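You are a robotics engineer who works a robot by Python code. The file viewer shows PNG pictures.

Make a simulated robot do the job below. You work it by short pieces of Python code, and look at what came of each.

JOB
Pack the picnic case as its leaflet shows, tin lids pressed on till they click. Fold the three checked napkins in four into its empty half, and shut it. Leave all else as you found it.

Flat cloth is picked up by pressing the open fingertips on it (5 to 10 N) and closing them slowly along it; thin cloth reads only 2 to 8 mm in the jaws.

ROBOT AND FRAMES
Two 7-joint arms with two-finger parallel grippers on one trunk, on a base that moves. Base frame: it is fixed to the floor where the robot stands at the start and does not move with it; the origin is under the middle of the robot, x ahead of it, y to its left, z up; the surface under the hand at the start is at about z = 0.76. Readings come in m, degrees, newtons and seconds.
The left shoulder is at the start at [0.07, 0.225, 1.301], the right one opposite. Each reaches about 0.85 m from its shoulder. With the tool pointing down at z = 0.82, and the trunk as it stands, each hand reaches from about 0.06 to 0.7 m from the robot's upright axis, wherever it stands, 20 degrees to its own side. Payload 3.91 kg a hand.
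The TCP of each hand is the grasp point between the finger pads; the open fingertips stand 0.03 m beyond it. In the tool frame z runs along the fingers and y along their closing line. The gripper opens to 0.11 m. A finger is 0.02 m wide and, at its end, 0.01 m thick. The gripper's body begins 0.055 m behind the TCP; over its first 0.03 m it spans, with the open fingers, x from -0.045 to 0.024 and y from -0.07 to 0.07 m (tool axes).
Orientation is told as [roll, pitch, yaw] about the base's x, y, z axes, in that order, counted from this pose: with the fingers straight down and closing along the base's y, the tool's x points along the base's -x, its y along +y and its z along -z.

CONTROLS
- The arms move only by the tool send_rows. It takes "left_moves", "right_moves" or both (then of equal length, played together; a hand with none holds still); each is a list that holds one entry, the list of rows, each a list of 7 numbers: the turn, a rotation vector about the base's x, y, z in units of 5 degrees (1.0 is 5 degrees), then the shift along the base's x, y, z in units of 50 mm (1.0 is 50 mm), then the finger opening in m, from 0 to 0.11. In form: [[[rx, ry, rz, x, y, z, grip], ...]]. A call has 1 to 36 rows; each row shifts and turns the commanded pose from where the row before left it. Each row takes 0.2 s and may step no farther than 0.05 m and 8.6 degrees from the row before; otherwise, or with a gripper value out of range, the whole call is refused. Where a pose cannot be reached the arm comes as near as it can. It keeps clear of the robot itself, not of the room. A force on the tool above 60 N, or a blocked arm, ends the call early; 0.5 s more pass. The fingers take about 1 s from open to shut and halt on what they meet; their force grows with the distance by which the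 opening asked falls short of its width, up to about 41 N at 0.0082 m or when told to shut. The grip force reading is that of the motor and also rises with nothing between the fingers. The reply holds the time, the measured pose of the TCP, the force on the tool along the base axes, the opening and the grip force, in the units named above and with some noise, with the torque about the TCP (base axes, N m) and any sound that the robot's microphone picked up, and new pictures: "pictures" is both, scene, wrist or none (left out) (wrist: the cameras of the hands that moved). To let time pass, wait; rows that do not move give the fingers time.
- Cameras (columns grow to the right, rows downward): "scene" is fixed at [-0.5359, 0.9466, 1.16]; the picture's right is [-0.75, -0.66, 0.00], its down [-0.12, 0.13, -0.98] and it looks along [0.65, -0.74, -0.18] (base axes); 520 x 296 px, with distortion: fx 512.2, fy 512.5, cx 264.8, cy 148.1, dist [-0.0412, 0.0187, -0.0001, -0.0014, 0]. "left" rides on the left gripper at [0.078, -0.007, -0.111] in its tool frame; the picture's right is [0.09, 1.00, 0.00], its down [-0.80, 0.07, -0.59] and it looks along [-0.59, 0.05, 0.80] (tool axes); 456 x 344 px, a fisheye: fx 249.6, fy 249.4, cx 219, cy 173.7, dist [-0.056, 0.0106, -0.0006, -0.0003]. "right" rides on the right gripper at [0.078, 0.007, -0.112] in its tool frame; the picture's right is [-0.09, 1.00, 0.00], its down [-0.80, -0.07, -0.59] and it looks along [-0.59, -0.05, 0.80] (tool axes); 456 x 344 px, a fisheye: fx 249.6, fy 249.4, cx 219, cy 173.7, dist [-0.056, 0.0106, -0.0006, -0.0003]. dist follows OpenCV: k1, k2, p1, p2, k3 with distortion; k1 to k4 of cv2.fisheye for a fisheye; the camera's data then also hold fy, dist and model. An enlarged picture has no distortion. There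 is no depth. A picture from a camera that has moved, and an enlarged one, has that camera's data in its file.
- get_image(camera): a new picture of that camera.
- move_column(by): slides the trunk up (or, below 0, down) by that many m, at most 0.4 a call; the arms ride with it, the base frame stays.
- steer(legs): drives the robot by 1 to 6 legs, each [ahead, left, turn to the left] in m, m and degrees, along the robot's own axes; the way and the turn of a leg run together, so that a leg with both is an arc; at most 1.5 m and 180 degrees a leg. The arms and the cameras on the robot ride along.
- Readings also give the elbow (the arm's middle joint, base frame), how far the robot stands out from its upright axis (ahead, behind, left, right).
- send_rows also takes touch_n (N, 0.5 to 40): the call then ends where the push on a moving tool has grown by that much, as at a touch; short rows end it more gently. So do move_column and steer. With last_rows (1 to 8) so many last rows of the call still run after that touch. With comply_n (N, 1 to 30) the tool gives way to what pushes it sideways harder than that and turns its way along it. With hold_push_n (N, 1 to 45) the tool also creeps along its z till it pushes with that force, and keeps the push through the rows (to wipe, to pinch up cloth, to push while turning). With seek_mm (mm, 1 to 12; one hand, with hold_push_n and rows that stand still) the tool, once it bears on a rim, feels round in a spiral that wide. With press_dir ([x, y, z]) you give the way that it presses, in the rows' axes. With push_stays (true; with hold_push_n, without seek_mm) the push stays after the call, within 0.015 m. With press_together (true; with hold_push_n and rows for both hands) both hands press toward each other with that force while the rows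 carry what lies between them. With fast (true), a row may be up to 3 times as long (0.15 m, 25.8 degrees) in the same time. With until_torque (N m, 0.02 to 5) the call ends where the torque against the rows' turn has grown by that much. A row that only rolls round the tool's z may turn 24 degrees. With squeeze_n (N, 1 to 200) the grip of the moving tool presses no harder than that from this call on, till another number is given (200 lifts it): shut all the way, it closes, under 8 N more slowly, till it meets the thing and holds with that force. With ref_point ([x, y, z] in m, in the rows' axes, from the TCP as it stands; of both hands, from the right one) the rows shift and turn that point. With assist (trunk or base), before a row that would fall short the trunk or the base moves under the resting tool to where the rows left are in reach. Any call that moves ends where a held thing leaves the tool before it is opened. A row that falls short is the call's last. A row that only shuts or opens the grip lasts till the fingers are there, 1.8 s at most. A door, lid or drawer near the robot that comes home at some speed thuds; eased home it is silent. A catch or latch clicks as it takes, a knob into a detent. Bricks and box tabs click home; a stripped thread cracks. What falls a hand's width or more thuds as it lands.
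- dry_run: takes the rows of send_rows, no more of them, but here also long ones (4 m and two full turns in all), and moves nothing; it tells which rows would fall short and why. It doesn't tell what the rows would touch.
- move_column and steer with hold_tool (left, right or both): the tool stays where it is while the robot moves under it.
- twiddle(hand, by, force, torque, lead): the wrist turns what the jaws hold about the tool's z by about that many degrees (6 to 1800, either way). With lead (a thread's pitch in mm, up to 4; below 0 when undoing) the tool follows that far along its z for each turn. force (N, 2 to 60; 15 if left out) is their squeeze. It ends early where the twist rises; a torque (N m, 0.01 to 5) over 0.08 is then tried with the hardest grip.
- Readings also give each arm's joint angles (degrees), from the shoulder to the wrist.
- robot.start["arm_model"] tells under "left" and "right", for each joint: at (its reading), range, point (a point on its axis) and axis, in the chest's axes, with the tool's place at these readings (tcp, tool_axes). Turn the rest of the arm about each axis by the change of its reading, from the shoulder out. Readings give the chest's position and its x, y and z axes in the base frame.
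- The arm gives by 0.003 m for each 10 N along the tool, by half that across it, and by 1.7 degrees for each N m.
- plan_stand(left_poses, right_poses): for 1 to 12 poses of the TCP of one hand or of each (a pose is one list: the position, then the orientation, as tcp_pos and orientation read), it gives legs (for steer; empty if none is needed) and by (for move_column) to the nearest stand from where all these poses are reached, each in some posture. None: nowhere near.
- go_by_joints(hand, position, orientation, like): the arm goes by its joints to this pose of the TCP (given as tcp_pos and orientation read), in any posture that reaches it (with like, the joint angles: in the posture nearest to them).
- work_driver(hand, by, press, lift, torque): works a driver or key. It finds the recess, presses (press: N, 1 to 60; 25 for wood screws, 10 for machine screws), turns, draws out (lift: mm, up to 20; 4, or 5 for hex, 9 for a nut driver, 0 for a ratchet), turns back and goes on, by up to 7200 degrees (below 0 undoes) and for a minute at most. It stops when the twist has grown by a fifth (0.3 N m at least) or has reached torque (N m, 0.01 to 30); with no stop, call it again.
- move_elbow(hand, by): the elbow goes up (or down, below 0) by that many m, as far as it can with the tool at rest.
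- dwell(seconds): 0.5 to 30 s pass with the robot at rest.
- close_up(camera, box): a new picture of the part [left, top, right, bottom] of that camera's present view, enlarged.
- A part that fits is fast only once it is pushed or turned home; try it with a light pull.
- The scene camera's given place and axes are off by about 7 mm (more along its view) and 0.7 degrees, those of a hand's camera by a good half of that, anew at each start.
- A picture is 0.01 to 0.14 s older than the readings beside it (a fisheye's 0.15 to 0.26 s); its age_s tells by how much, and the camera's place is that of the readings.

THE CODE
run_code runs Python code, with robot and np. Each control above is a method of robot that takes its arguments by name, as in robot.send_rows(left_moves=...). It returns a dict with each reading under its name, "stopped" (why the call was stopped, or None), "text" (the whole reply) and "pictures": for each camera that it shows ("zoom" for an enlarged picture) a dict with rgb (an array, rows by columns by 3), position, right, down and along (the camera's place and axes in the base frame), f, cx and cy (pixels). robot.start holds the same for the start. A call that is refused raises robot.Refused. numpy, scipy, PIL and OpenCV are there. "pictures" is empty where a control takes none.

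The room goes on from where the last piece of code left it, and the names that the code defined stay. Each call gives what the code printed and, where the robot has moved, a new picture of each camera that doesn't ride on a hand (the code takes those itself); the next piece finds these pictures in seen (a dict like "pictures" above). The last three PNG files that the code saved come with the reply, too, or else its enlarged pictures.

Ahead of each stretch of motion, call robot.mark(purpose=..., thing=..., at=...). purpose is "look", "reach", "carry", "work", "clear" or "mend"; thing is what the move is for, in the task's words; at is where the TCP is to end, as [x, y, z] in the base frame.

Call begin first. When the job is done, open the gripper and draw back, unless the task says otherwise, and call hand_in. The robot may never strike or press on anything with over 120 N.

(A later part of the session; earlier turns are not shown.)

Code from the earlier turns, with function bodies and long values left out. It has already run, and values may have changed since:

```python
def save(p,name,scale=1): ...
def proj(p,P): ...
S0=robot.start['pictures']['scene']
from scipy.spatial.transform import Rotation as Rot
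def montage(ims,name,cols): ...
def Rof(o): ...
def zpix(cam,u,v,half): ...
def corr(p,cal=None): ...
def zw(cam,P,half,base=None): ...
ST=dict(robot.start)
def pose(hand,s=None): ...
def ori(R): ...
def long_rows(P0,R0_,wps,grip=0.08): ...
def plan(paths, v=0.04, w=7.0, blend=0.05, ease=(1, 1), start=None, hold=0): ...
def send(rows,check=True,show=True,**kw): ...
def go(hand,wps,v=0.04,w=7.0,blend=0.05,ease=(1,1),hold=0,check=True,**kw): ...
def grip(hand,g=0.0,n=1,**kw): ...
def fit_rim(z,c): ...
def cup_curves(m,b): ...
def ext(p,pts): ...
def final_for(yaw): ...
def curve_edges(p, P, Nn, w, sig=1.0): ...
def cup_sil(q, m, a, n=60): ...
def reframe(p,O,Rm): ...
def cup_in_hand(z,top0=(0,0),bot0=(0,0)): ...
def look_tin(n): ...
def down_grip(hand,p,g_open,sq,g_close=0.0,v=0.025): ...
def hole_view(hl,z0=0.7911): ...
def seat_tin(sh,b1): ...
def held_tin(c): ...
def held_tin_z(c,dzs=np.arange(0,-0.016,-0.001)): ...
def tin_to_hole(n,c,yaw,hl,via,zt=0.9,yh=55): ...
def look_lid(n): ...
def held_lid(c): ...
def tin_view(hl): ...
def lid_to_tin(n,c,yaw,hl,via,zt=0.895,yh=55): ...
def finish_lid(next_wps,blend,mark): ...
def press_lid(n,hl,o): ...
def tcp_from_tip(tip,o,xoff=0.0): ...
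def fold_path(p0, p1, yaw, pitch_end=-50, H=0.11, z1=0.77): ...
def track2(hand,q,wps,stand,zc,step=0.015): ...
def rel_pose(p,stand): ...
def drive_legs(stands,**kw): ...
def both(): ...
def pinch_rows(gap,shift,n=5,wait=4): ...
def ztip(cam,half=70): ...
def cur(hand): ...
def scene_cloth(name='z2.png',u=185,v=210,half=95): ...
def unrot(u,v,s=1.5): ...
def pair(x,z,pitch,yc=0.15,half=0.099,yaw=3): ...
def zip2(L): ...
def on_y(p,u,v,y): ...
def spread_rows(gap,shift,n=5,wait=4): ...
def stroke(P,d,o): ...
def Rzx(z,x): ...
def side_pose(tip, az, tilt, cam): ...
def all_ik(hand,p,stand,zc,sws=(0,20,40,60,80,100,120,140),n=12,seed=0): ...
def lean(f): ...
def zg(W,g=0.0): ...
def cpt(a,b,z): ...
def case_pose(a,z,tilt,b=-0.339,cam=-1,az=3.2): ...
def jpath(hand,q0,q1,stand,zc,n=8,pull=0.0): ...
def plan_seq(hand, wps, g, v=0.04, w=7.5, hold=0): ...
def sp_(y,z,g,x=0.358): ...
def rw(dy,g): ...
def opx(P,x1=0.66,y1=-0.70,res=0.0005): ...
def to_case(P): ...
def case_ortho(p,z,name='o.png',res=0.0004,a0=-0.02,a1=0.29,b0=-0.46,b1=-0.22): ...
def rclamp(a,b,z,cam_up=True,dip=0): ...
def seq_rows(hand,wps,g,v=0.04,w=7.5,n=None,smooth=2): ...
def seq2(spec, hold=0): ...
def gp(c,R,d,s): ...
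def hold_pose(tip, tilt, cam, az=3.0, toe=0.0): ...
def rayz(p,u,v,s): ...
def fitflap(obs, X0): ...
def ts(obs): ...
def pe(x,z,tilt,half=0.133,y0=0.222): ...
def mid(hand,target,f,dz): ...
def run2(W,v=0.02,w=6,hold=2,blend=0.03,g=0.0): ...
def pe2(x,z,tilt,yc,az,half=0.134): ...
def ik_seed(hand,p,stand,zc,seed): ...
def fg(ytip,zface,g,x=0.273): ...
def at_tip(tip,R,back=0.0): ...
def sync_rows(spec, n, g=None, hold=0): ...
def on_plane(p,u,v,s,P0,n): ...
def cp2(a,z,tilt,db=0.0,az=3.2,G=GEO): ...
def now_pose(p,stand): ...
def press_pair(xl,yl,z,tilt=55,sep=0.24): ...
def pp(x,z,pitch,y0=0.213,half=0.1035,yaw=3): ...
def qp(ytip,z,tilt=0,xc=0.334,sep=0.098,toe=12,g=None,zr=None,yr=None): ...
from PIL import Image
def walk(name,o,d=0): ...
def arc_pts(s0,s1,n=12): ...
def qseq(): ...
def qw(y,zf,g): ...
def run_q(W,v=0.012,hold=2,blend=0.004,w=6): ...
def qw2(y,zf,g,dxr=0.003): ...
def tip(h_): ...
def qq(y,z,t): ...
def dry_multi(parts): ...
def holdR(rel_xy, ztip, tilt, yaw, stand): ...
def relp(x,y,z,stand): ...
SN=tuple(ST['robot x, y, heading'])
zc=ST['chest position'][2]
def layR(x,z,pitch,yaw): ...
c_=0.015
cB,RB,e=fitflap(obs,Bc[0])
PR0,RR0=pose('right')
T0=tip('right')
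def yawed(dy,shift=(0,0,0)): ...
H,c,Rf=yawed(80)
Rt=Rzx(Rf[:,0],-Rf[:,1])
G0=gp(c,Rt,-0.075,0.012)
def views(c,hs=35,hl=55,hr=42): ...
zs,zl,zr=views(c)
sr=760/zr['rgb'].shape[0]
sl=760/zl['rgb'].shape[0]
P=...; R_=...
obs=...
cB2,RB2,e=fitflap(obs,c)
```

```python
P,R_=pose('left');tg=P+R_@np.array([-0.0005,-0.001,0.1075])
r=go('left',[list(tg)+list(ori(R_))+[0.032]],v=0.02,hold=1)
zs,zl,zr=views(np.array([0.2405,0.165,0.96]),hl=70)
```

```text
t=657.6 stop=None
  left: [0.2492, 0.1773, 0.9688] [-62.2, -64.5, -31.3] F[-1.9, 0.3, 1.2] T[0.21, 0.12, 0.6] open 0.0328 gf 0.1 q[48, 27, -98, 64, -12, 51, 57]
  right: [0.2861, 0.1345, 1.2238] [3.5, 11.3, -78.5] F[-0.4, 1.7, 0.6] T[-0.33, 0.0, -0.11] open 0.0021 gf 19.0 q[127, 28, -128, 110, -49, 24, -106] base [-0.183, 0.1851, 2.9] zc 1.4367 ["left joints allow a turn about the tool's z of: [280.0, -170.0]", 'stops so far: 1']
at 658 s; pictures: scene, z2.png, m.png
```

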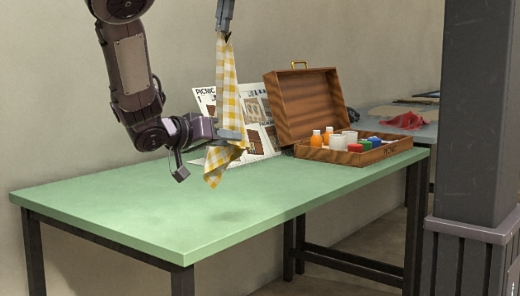

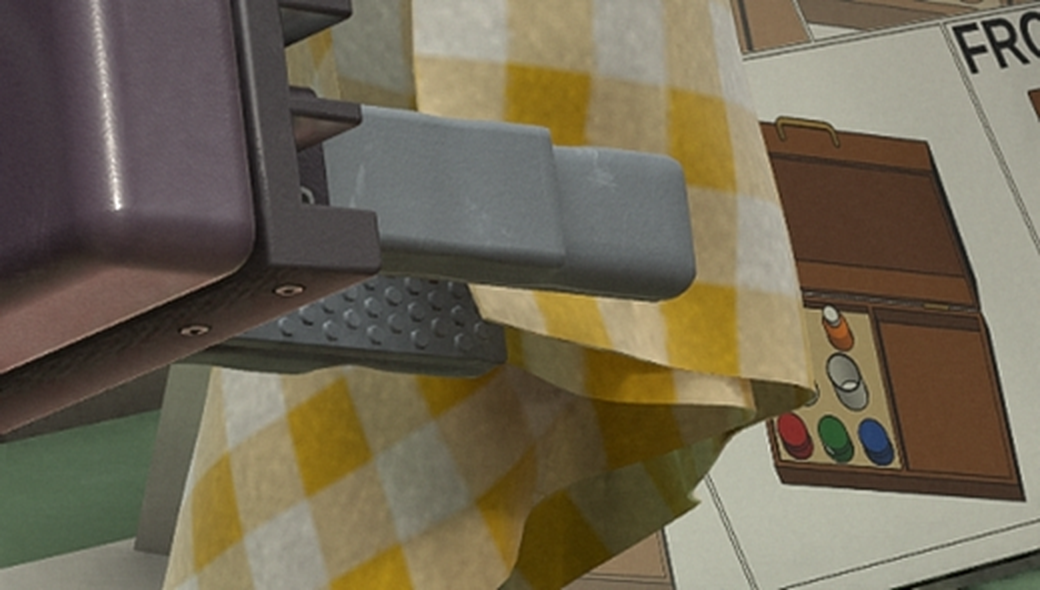

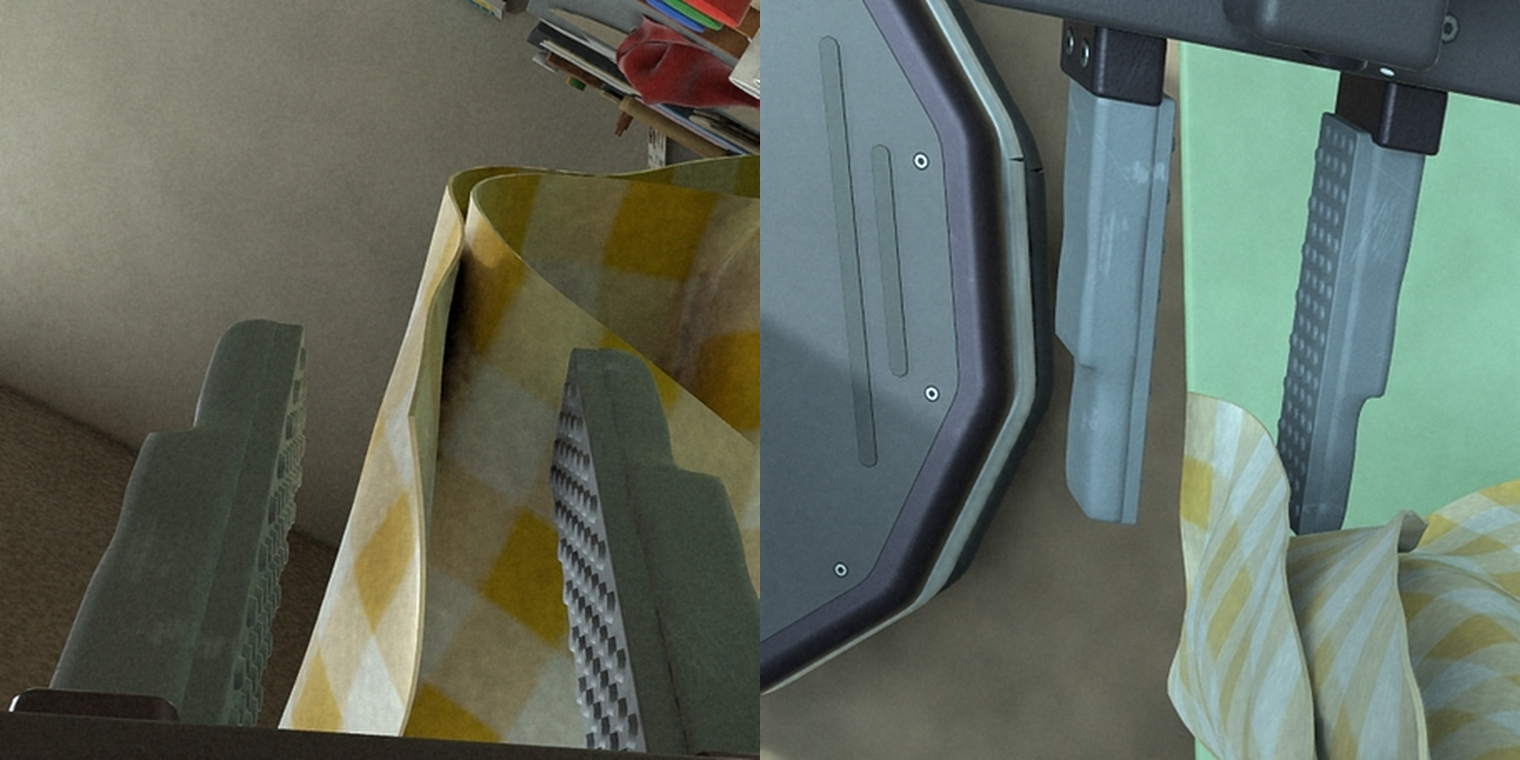

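```python
robot.mark(purpose='work',thing='yellow napkin, spread it',at=[0.29,0.23,1.22])
r=grip('left',0.0)
TL,TR=tip('left'),tip('right');print(TL,TR,np.linalg.norm(TL-TR))
def pairphi(phi,d,c):
    v=np.array([0,-np.sin(np.radians(phi)),np.cos(np.radians(phi))]);c=np.array(c);return c-v*d/2,c+v*d/2
def rpose(t,tilt,toe,roll):
    p=hold_pose(t,tilt,-1,toe=toe);R=Rof(p[3:])@Rot.from_euler('z',-roll,degrees=True).as_matrix();return list(np.array(t)-R[:,2]*0.03)+list(ori(R))
WL=[];WR=[]
for phi,c,tl,(tr,roll),tiltl in[(22,(0.272,0.15,1.078),62,(-8,145),96),(45,(0.278,0.155,1.08),42,(-4,97),90),(68,(0.283,0.16,1.083),22,(0,48),85),(92,(0.287,0.165,1.085),4,(-4,0),80),(125,(0.29,0.175,1.083),0,(-30,0),77),(158,(0.29,0.185,1.08),0,(-55,0),75)]:
    l_,r_=pairphi(phi,0.222 if phi<150 else 0.232,c)
    WL.append(hold_pose(l_,tiltl,1,toe=tl));WR.append(rpose(r_,84,tr,roll))
for l_,r_ in zip(WL,WR): print(np.round(l_,3),np.round(r_,3))
rows=sync_rows({'left':WL,'right':WR},40,g=0.0)
print(np.abs(np.linalg.norm(np.array(rows['right'])[:,:3],axis=1)).max()*5)
d=robot.dry_run(left_moves=[long_rows(*pose('left'),[(p[:3],Rof(p[3:])) for p in WL],0.0)],right_moves=[long_rows(*pose('right'),[(p[:3],Rof(p[3:])) for p in WR],0.0)]);print(d['text'])
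```

```text
t=658.3 stop=None
  left: [0.2489, 0.1774, 0.9689] [-62.3, -64.4, -31.2] F[-1.9, 0.3, 1.2] T[0.22, 0.11, 0.59] open 0.0018 gf 41.2 q[48, 27, -98, 64, -12, 51, 57]
  right: [0.2862, 0.1344, 1.2237] [3.5, 11.3, -78.5] F[-0.5, 1.6, 0.7] T[-0.33, -0.01, -0.13] open 0.0021 gf 19.4 q[127, 28, -128, 110, -49, 24, -106] base [-0.183, 0.1851, 2.9] zc 1.4367 ["left joints allow a turn about the tool's z of: [280.0, -170.0]", 'stops so far: 1']
[0.2459 0.1482 0.9629] [0.2868 0.1405 1.1943] 0.23517700426152763
[  0.272   0.218   0.989 -12.619 -61.415 -75.878] [   0.269    0.104    1.21     0.363    9.982 -121.548]
[  0.277   0.254   1.024   0.    -42.    -87.   ] [   0.275    0.074    1.188   -3.238    6.442 -169.973]
[  0.28    0.274   1.069   5.39  -21.912 -89.017] [  0.28    0.057   1.154  -4.023   4.455 140.843]
[  0.282   0.278   1.118  10.024  -3.939 -87.696] [ 0.284  0.052  1.111 -6.015 -3.978 93.419]
[  0.283   0.266   1.176  13.      0.    -87.   ] [  0.288   0.069   1.045  -6.92  -29.819  96.454]
[  0.282   0.228   1.217  15.      0.    -87.   ] [  0.289   0.117   0.99  -10.384 -54.554 101.491]
7.7304773041405825
every row is in reach
at 659 s; pictures: scene
```

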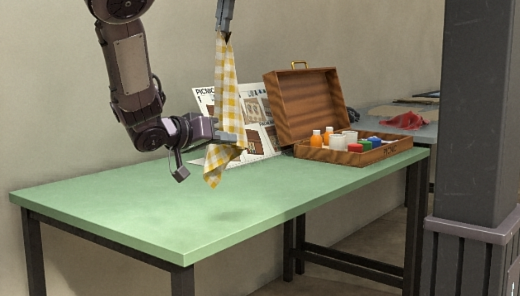

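```python
r=send(sync_rows({'left':WL[:4],'right':WR[:4]},28,g=0.0,hold=1))
a,b=both()
Image.fromarray(np.hstack([a['rgb'],b['rgb']])).resize((1596,602),Image.LANCZOS).save('a.png')
z=zpix('scene',225,130,110);save(z,'z2.png',2)
```

```text
t=665.9 stop=None
  left: [0.2825, 0.2767, 1.1177] [9.9, -4.2, -87.9] F[0.4, -0.8, -0.7] T[0.2, 0.15, -0.08] open 0.0018 gf 41.3 q[98, 28, -111, 105, -65, -6, 76]
  right: [0.284, 0.0516, 1.1118] [-5.7, -4.0, 93.9] F[1.0, 1.7, 1.5] T[-0.21, 0.02, -0.12] open 0.0021 gf 19.2 q[102, 42, -117, 110, -63, -2, 66] base [-0.183, 0.1851, 2.9] zc 1.4369 ["left joints allow a turn about the tool's z of: [260.0, -100.0]", "right joints allow a turn about the tool's z of: [110.0, -250.0]", 'stops so far: 1']
at 666 s; pictures: scene, a.png, z2.png
```

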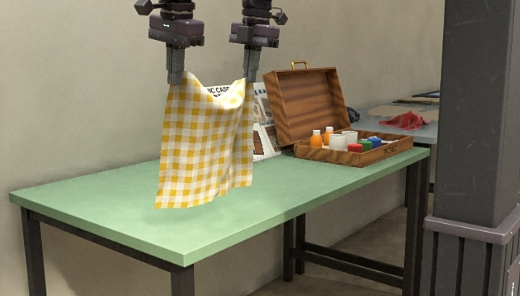

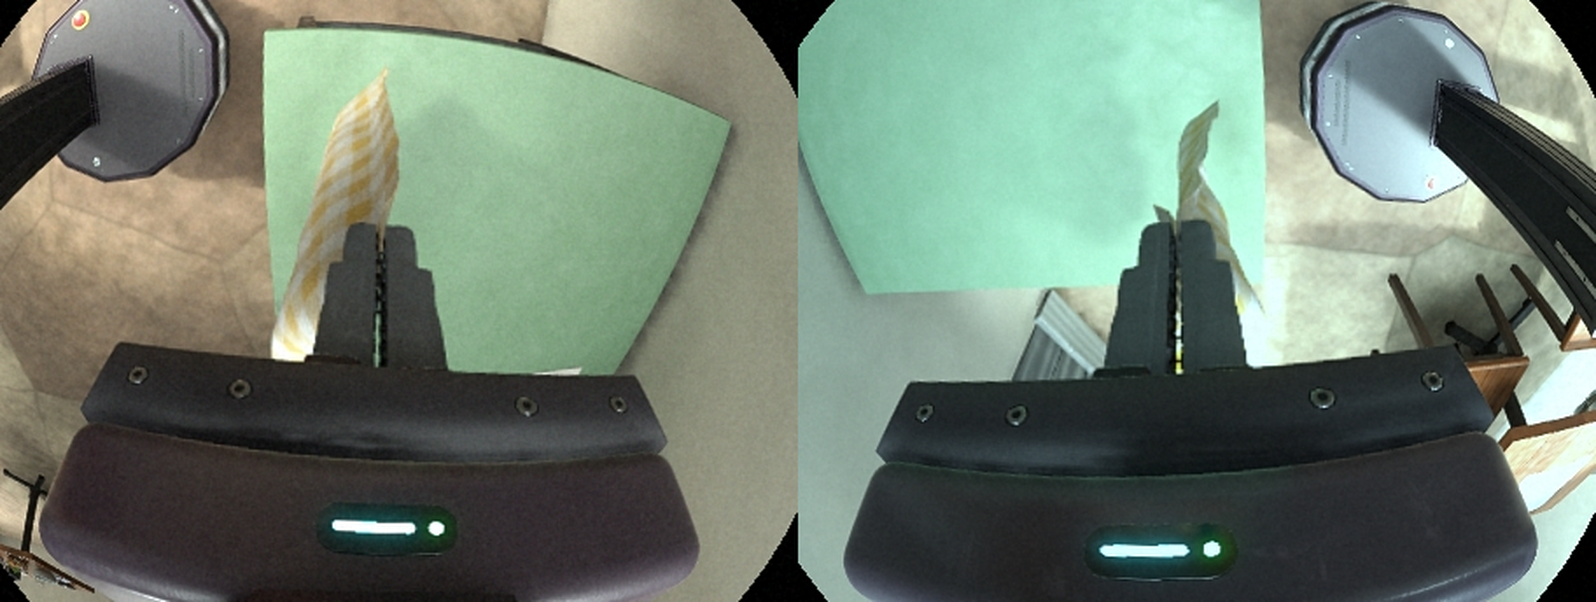

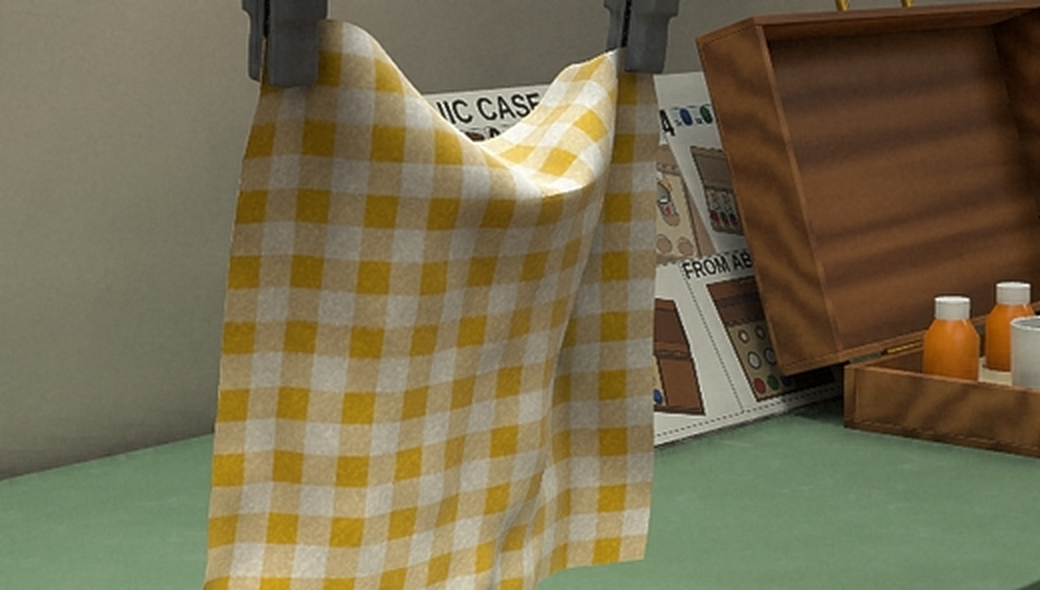

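```python
robot.mark(purpose='reach',thing='yellow napkin, regrip the pinched corner edge-on',at=[0.289,0.117,0.99])
r=send(sync_rows({'left':WL[4:],'right':WR[4:]},13,g=0.0,hold=1))
z0=zpix('scene',205,120,110);save(z0,'z0.png',2)
a=[Image.fromarray(ztip('right',70)['rgb'])]
r=grip('right',0.05,n=4)
a+=[Image.fromarray(ztip('right',70)['rgb'])]
montage([i.resize((760,760)) for i in a],'m.png',2)
z=zpix('scene',205,120,110);save(z,'z2.png',2)
```

```text
t=670.0 stop=None
  left: [0.2812, 0.2293, 1.2165] [15.1, 0.3, -87.0] F[0.0, -0.9, -0.4] T[0.09, 0.01, -0.12] open 0.0018 gf 40.8 q[116, 16, -111, 107, -70, 5, 90]
  right: [0.289, 0.1165, 0.9884] [-9.8, -54.6, 100.8] F[-1.2, -1.4, 3.3] T[-0.4, -0.09, -0.2] open 0.0021 gf 20.2 q[68, 47, -115, 86, -9, 28, 41] base [-0.183, 0.1851, 2.9] zc 1.4365 ["left joints allow a turn about the tool's z of: [280.0, -80.0]", "right joints allow a turn about the tool's z of: [180.0, -230.0]", 'stops so far: 1']
t=674.2 stop=None
  left: [0.2814, 0.2294, 1.2166] [15.1, 0.3, -87.0] F[0.0, -0.9, -0.2] T[0.08, 0.01, -0.12] open 0.0018 gf 41.1 q[116, 16, -111, 107, -70, 5, 90]
  right: [0.2891, 0.1164, 0.9889] [-10.1, -54.3, 101.0] F[-2.3, 0.3, 1.0] T[-0.29, -0.26, -0.28] open 0.0499 gf 0.2 q[68, 47, -115, 86, -10, 28, 41] base [-0.183, 0.1851, 2.9] zc 1.4365 ["right joints allow a turn about the tool's z of: [180.0, -230.0]", 'stops so far: 1']
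at 677 s; pictures: scene, z0.png, m.png, z2.png
```

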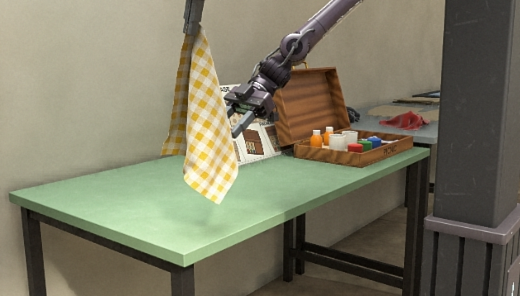

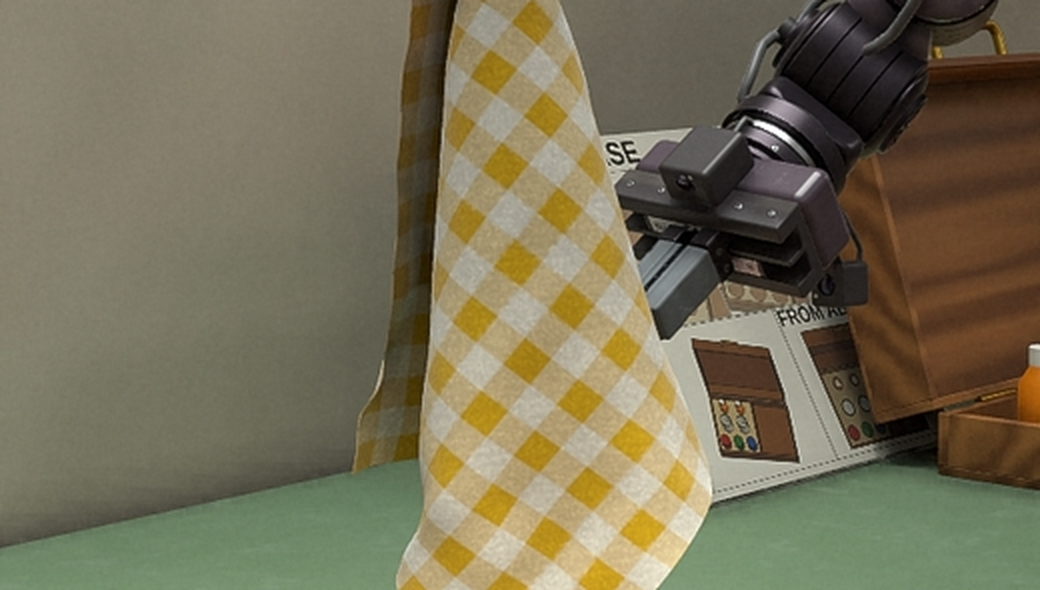

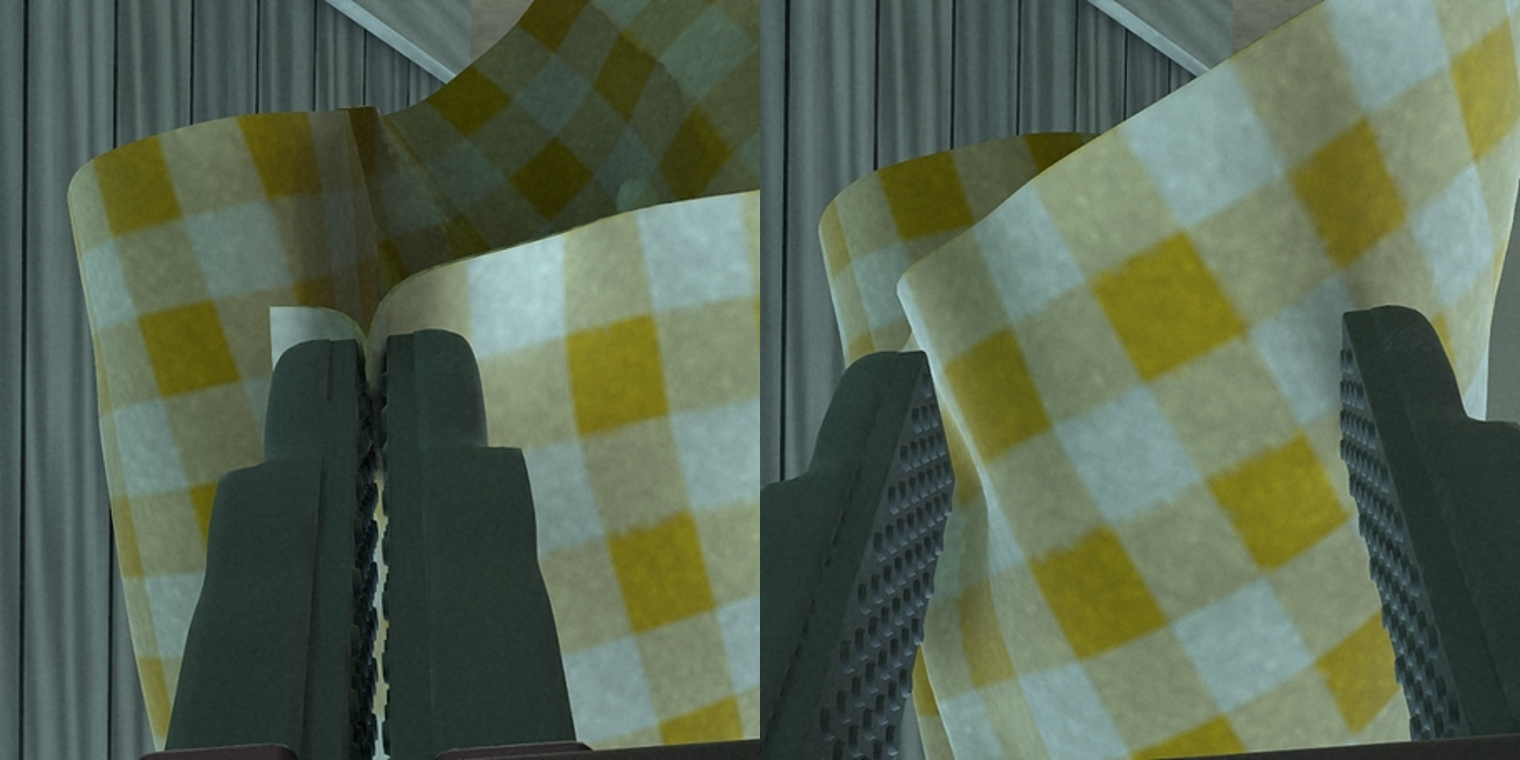

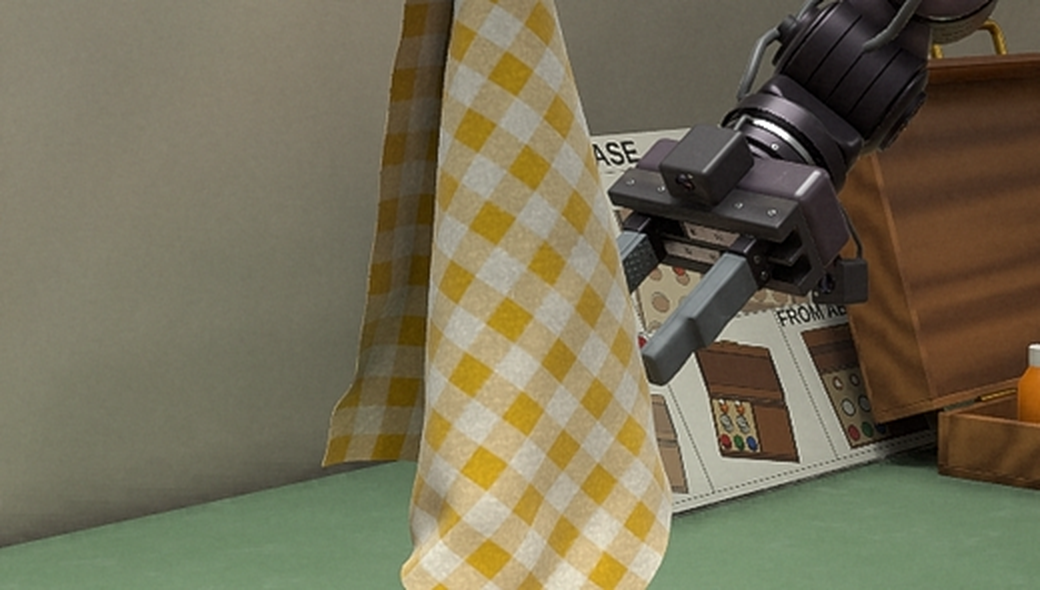

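```python
a,b=both()
Image.fromarray(np.hstack([a['rgb'],b['rgb']])).resize((1596,602),Image.LANCZOS).save('a.png')
c=np.array([0.31,0.17,0.94])
zs,zl,zr=views(c,hs=70,hl=60,hr=80)
```

```text
at 678 s; pictures: a.png, z2.png, m.png
```

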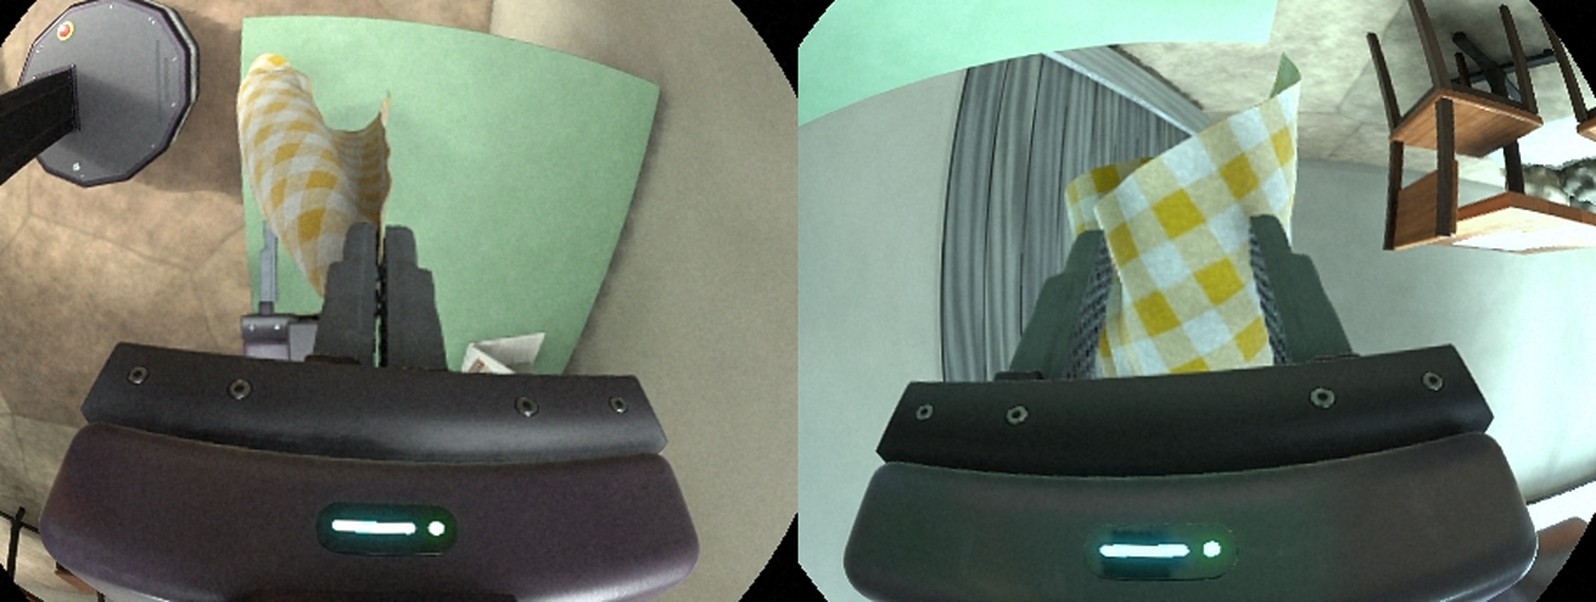

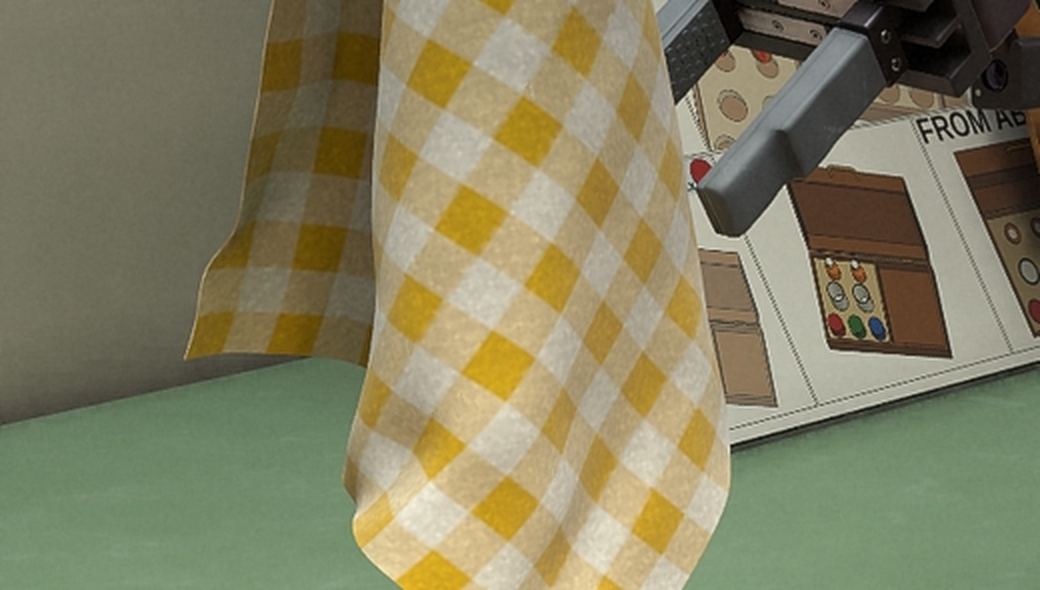

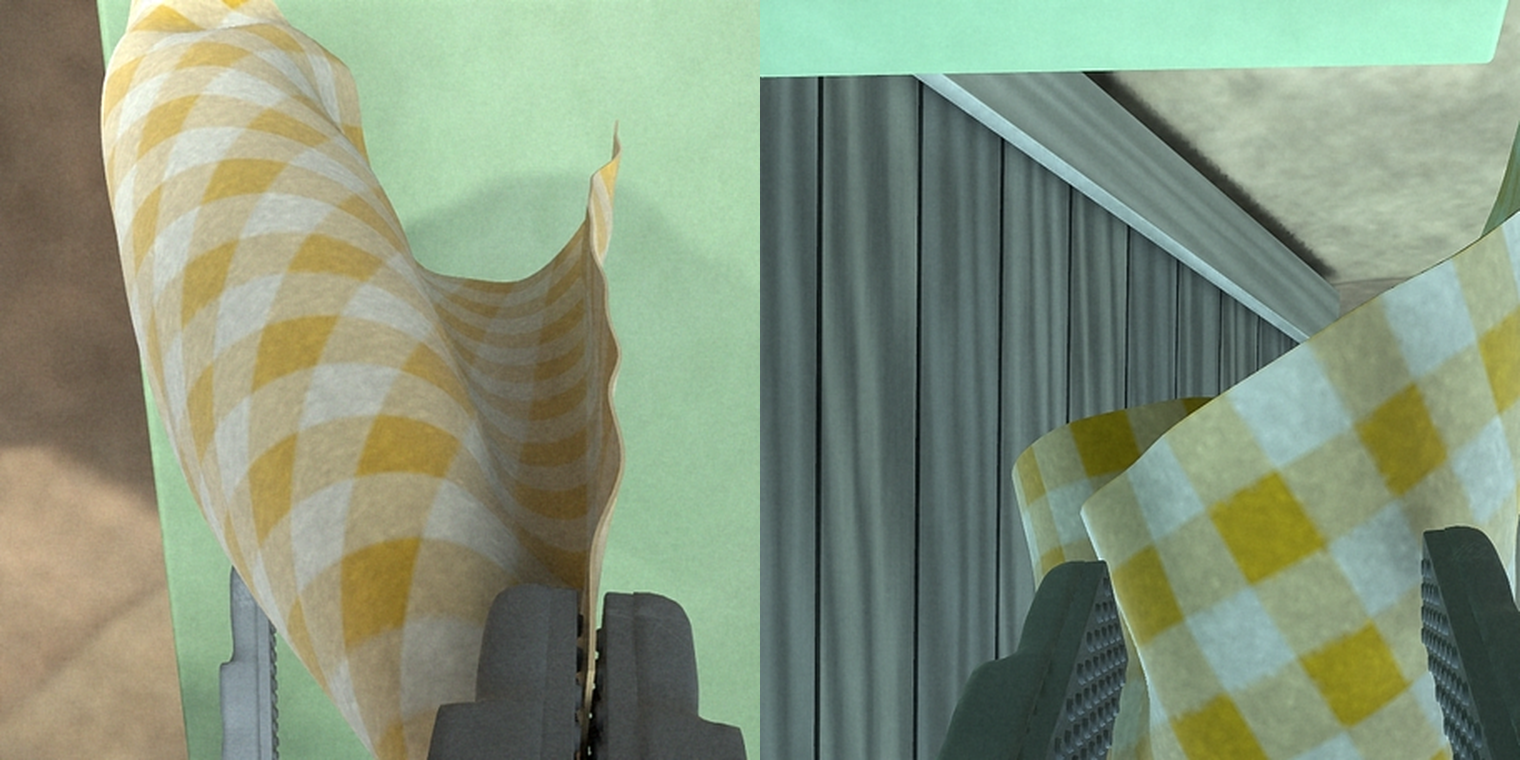

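```python
sr=760/zr['rgb'].shape[0]
obs=[(zr,sr,np.array([(3,0),(4,0),(5,0),(3,1),(4,1),(3,2),(4,2),(2,1),(2,2)])*c_,[(405,437),(465,392),(547,340),(450,508),(518,472),(490,583),(568,548),(385,548),(423,612)])]
cW2,RW2,e=fitflap(obs,np.array([0.32,0.16,0.95]));TL=tip('left');print(cW2,cW2-TL,e,'side',RW2[:,0],'top',RW2[:,1],'az',np.degrees(np.arctan2(-RW2[1,0],-RW2[0,0])))
print(tip('right'))
```

```text
[0.3458 0.1646 0.9602] [ 0.0566 -0.0654 -0.2275] 2.9316863016581025 side [-0.8105 -0.4569 -0.3664] top [-0.5333  0.3172  0.7842] az 29.411353591279124
[0.2897 0.1409 0.9717]
at 678 s; pictures: none, as the robot has not moved
```

```python
PL0,RL0=pose('left');TL0=tip('left')
def yawedL(dy,shift=(0,0,0)):
    Z_=Rot.from_euler('z',dy,degrees=True).as_matrix();R=Z_@RL0;t=TL0+np.array(shift);return list(t-R[:,2]*0.03)+list(ori(R))
wl=[yawedL(-20,(0.006,0.012,0)),yawedL(-70,(0.02,0.0,0)),yawedL(-125,(0.035,-0.02,0))]
wr=[hold_pose([0.275,0.085,1.0],86,-1,toe=-60),hold_pose([0.262,0.075,0.995],88,-1,toe=-65),hold_pose([0.255,0.085,0.995],88,-1,toe=-68)]
rows=sync_rows({'left':wl,'right':wr},21,hold=3)
rows['right']=[r_[:6]+[0.04] for r_ in rows['right']]
print(np.linalg.norm(np.array(rows['left'])[:,:3],axis=1).max()*5)
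r=send(rows)
c=np.array([0.252,0.203,0.96]);zs,zl,zr=views(c,hs=55,hl=55,hr=65)
```

```text
8.616187989556163
t=683.0 stop=None
  left: [0.3285, 0.2163, 1.2167] [15.3, 0.3, 148.2] F[-0.9, 0.6, -0.6] T[-0.07, 0.03, 0.19] open 0.0018 gf 41.2 q[121, 10, -130, 85, -44, 44, -42]
  right: [0.2555, 0.0571, 1.0066] [-5.7, -68.3, 98.2] F[-1.0, 0.3, 1.0] T[-0.14, 0.18, 0.0] open 0.0398 gf 0.0 q[61, 56, -112, 85, -4, 47, 39] base [-0.183, 0.1851, 2.9] zc 1.4366 ["left joints allow a turn about the tool's z of: [140.0, -230.0]", "right joints allow a turn about the tool's z of: [180.0, -230.0]", 'stops so far: 1']
at 685 s; pictures: scene, z2.png, m.png
```

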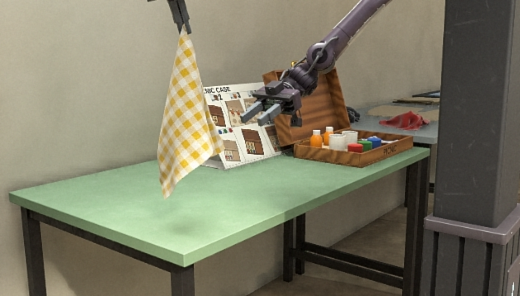

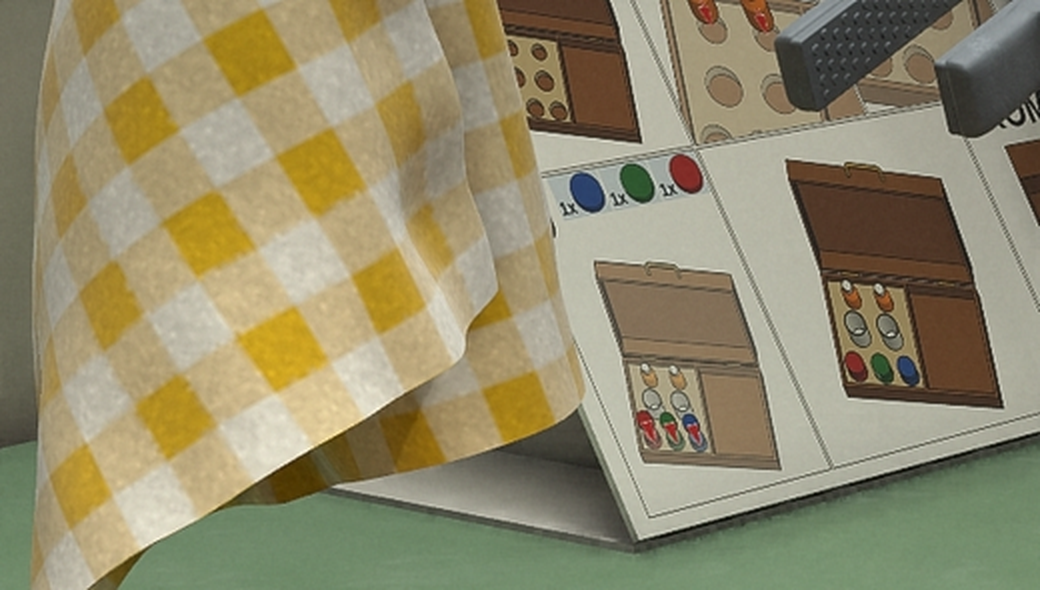

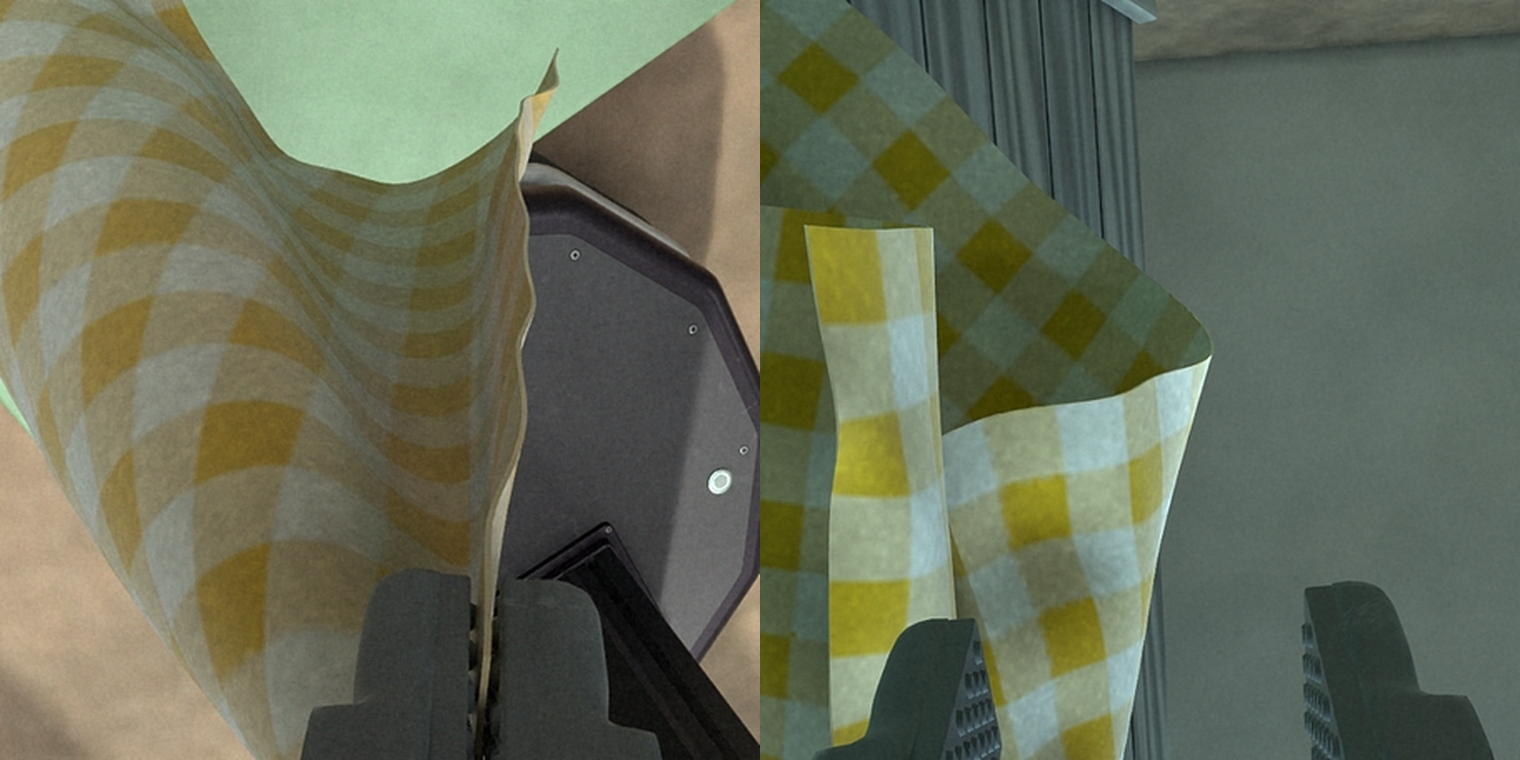

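```python
sr=760/zr['rgb'].shape[0];sl=760/zl['rgb'].shape[0];TL=tip('left');print(TL)
for nm,o in(('W',[(zs,2,497,290),(zr,sr,183,436)]),('W .015',[(zs,2,467,330),(zr,sr,226,417)]),('W .03',[(zs,2,455,362),(zr,sr,295,404)]),('W .045',[(zs,2,405,391),(zr,sr,364,393)]),('W .075',[(zs,2,243,484),(zr,sr,425,367)]),('D',[(zl,sl,556,48),(zr,sr,45,226)])):
    X,e=ts(o);print(nm,X,X-TL,e)
zr2_=zpix('right',195,115,38);zr2_['cam']='right';save(zr2_,'a.png',2)
z=zpix('scene',205,150,40);z['cam']='scene';save(z,'z2.png',2)
```

```text
[0.3245 0.2095 1.1878]
W [0.291  0.1763 0.9564] [-0.0335 -0.0332 -0.2313] [0.0027 0.0027]
W .015 [0.2837 0.1931 0.9512] [-0.0407 -0.0163 -0.2366] [0.0037 0.0037]
W .03 [0.27   0.2099 0.9479] [-0.0545  0.0004 -0.2398] [0.0037 0.0037]
W .045 [0.255  0.238  0.9457] [-0.0694  0.0285 -0.242 ] [0.0018 0.0018]
W .075 [0.2374 0.2988 0.9359] [-0.087   0.0893 -0.2518] [0.0001 0.0001]
D [0.3021 0.1232 0.9319] [-0.0223 -0.0863 -0.2559] [0.0007 0.0007]
at 685 s; pictures: a.png, z2.png
```

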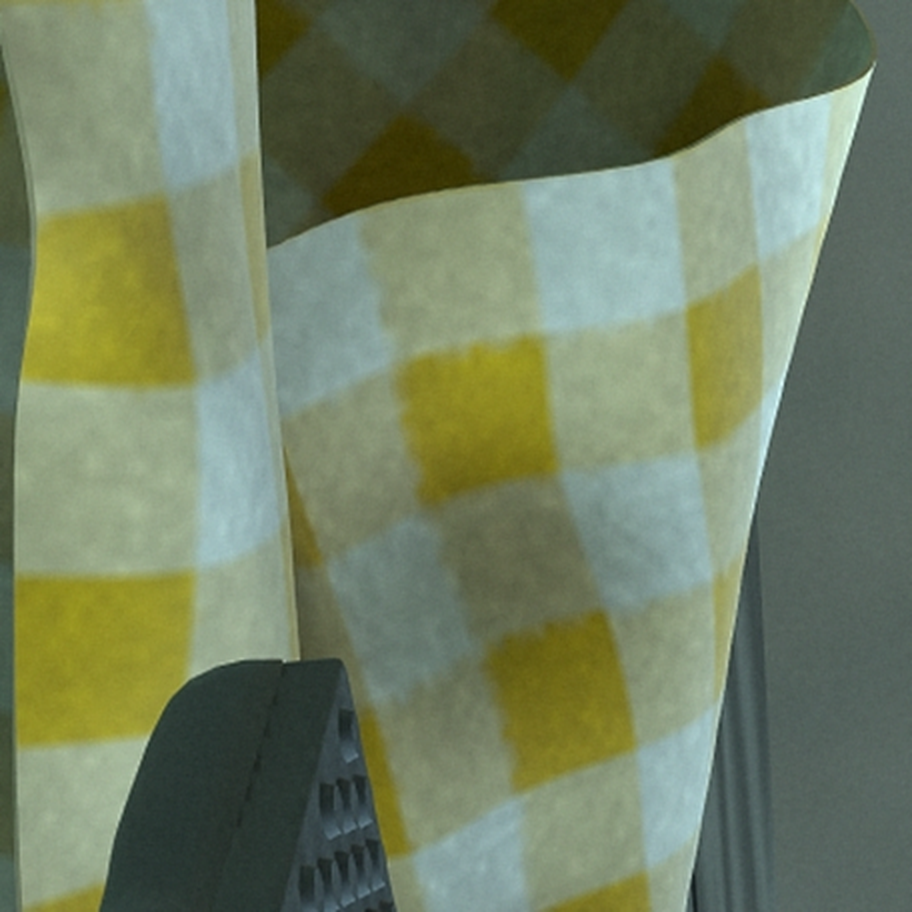

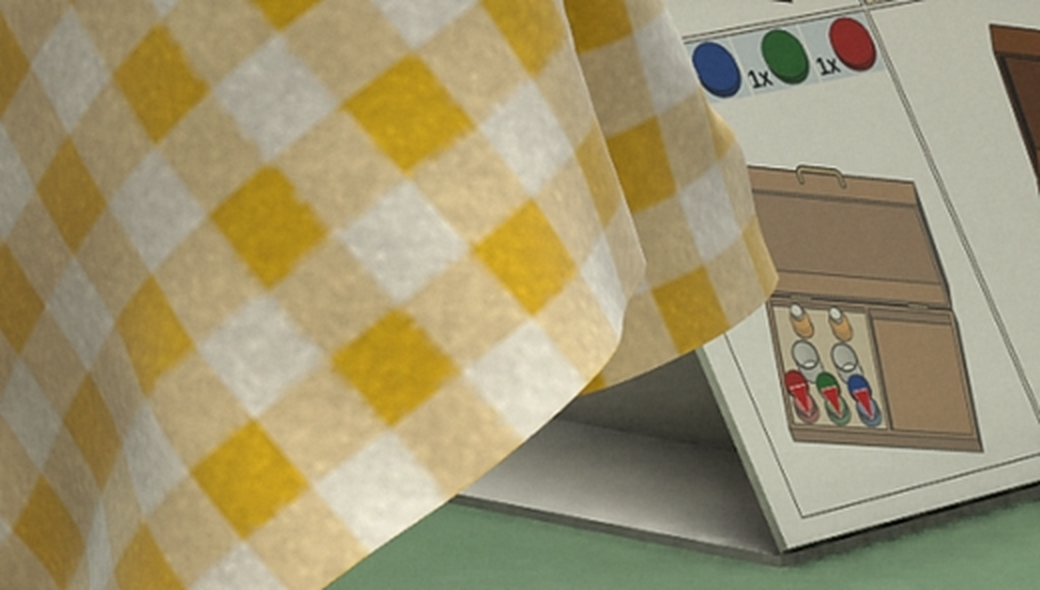

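```python
PL1,RL1=pose('left');TL1=tip('left')
def holdL(th,dy,t):
    R=Rot.from_euler('z',dy,degrees=True).as_matrix()@RL1@Rot.from_euler('y',th,degrees=True).as_matrix();return list(np.array(t)-R[:,2]*0.03)+list(ori(R))
for th,dy,t in((70,65,(0.38,0.33,1.19)),(70,85,(0.36,0.36,1.19)),(70,100,(0.33,0.40,1.19)),(60,100,(0.33,0.40,1.19))):
    Hh=holdL(th,dy,t);zt=Rof(Hh[3:])[:,2];az=np.degrees(np.arctan2(zt[1],zt[0]));xa=Rof(Hh[3:])[:,1];azp=np.degrees(np.arctan2(xa[1],xa[0]))
    azf=(azp+90+180)%360-180 if abs((azp+90-az+180)%360-180)<90 else (azp-90+180)%360-180
    d_=np.array([np.cos(np.radians(azf)),np.sin(np.radians(azf)),0]);Wp=np.array(t)-0.086*d_-[0,0,0.256]
    Rt=Rzx(d_*np.cos(0.3)-[0,0,np.sin(0.3)],-np.array([0,0,1.])*np.cos(0.3)-d_*np.sin(0.3))
    G0=gp(Wp,Rt,-0.07,0.012);G1=gp(Wp,Rt,0.024,0.012)
    Lw=[holdL(th/2,dy/2,(TL1+t)/2),Hh,Hh]
    d=robot.dry_run(left_moves=[long_rows(*pose('left'),[(p[:3],Rof(p[3:])) for p in Lw],0.0)],right_moves=[long_rows(*pose('right'),[(p[:3],Rof(p[3:])) for p in(mid('right',G0,0.5,0),G0,G1)])])
    print(th,dy,round(az),round(azf),np.round(Hh,2),d['text'][:200])
    print('   ',[ (np.round(o[0]),o[1:]) for o in (track2('left',np.array(ST['left_joint angles']),Lw,SN,zc),track2('right',np.array(ST['right_joint angles']),[G0,G1],SN,zc))])
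```

```text
70 65 28 33 [   0.35    0.32    1.2    39.08   65.25 -110.48] every row is in reach
    [(array([ 117.,  -20., -145.,  103.,  -83.,  -29.,   78.]), (0, 1, (1, np.int64(5)), -20)), (array([ 27.,  16., -92.,  71.,  40., -15.,  46.]), (0, 36, (1, np.int64(5)), 16))]
70 85 48 53 [  0.34   0.34   1.2   39.08  65.25 -90.48] left hand would fall short: row 2, 3 (row 2: the arm would meet the robot's body; short by 0.009 m and 10.0 degrees; the last pose is in reach with the trunk moved by -0.25 m; with assist the robot lo
    [(array([ 118.,  -22., -146.,   97.,  -83.,   -9.,   81.]), (18, 1, (1, np.int64(2)), -22)), (array([ 35.,  22., -95.,  71.,  24.,   1.,  51.]), (0, 45, (1, np.int64(2)), 22))]
70 100 63 68 [  0.32   0.37   1.2   39.08  65.25 -75.48] left hand would fall short: row 2, 3 (row 2: the arm would meet the robot's body; short by 0.017 m and 15.0 degrees; no clear posture reaches the last pose from here; it does with the base -0.071 m ah
    [(array([ 122.,  -22., -146.,  100.,  -83.,    5.,   87.]), (31, 1, (1, np.int64(5)), -22)), (array([ 41.,  19., -98.,  66.,  14.,  14.,  51.]), (0, 42, (1, np.int64(2)), 19))]
60 100 60 68 [  0.32   0.38   1.2   28.91  56.92 -87.05] every row is in reach
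    [(array([ 121.,  -19., -145.,   98.,  -83.,    3.,   85.]), (0, 1, (1, np.int64(5)), -19)), (array([ 41.,  19., -98.,  66.,  14.,  14.,  51.]), (0, 42, (1, np.int64(2)), 19))]
at 685 s; pictures: scene
```

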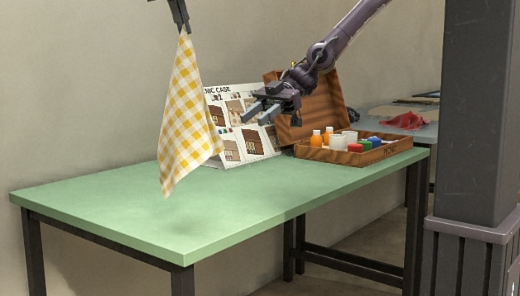

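```python
t=np.array([0.38,0.27,1.195])
Lw=[holdL(36,24,(TL1+t)/2),holdL(72,48,t)]
rows=plan({'left':[p+[0.0] for p in Lw]},v=0.03,w=7,hold=3)
r=send(rows)
c=t+[-0.06,-0.02,-0.25];zs,zl,zr=views(c,hs=80,hl=80,hr=80)
```

```text
t=688.8 stop=None
  left: [0.352, 0.2645, 1.2031] [41.4, 66.6, -124.8] F[-0.6, -1.3, -0.7] T[0.16, -0.1, 0.14] open 0.0018 gf 41.4 q[114, -14, -139, 108, -84, -48, 71]
  right: [0.256, 0.0572, 1.0065] [-5.6, -68.3, 98.2] F[-2.0, -1.0, 2.0] T[-0.18, 0.11, -0.13] open 0.0398 gf 0.1 q[61, 56, -112, 85, -4, 47, 39] base [-0.1831, 0.1851, 2.9] zc 1.4367 ["left joints allow a turn about the tool's z of: [30.0, -100.0]", 'stops so far: 1']
at 692 s; pictures: scene, z2.png, m.png
```

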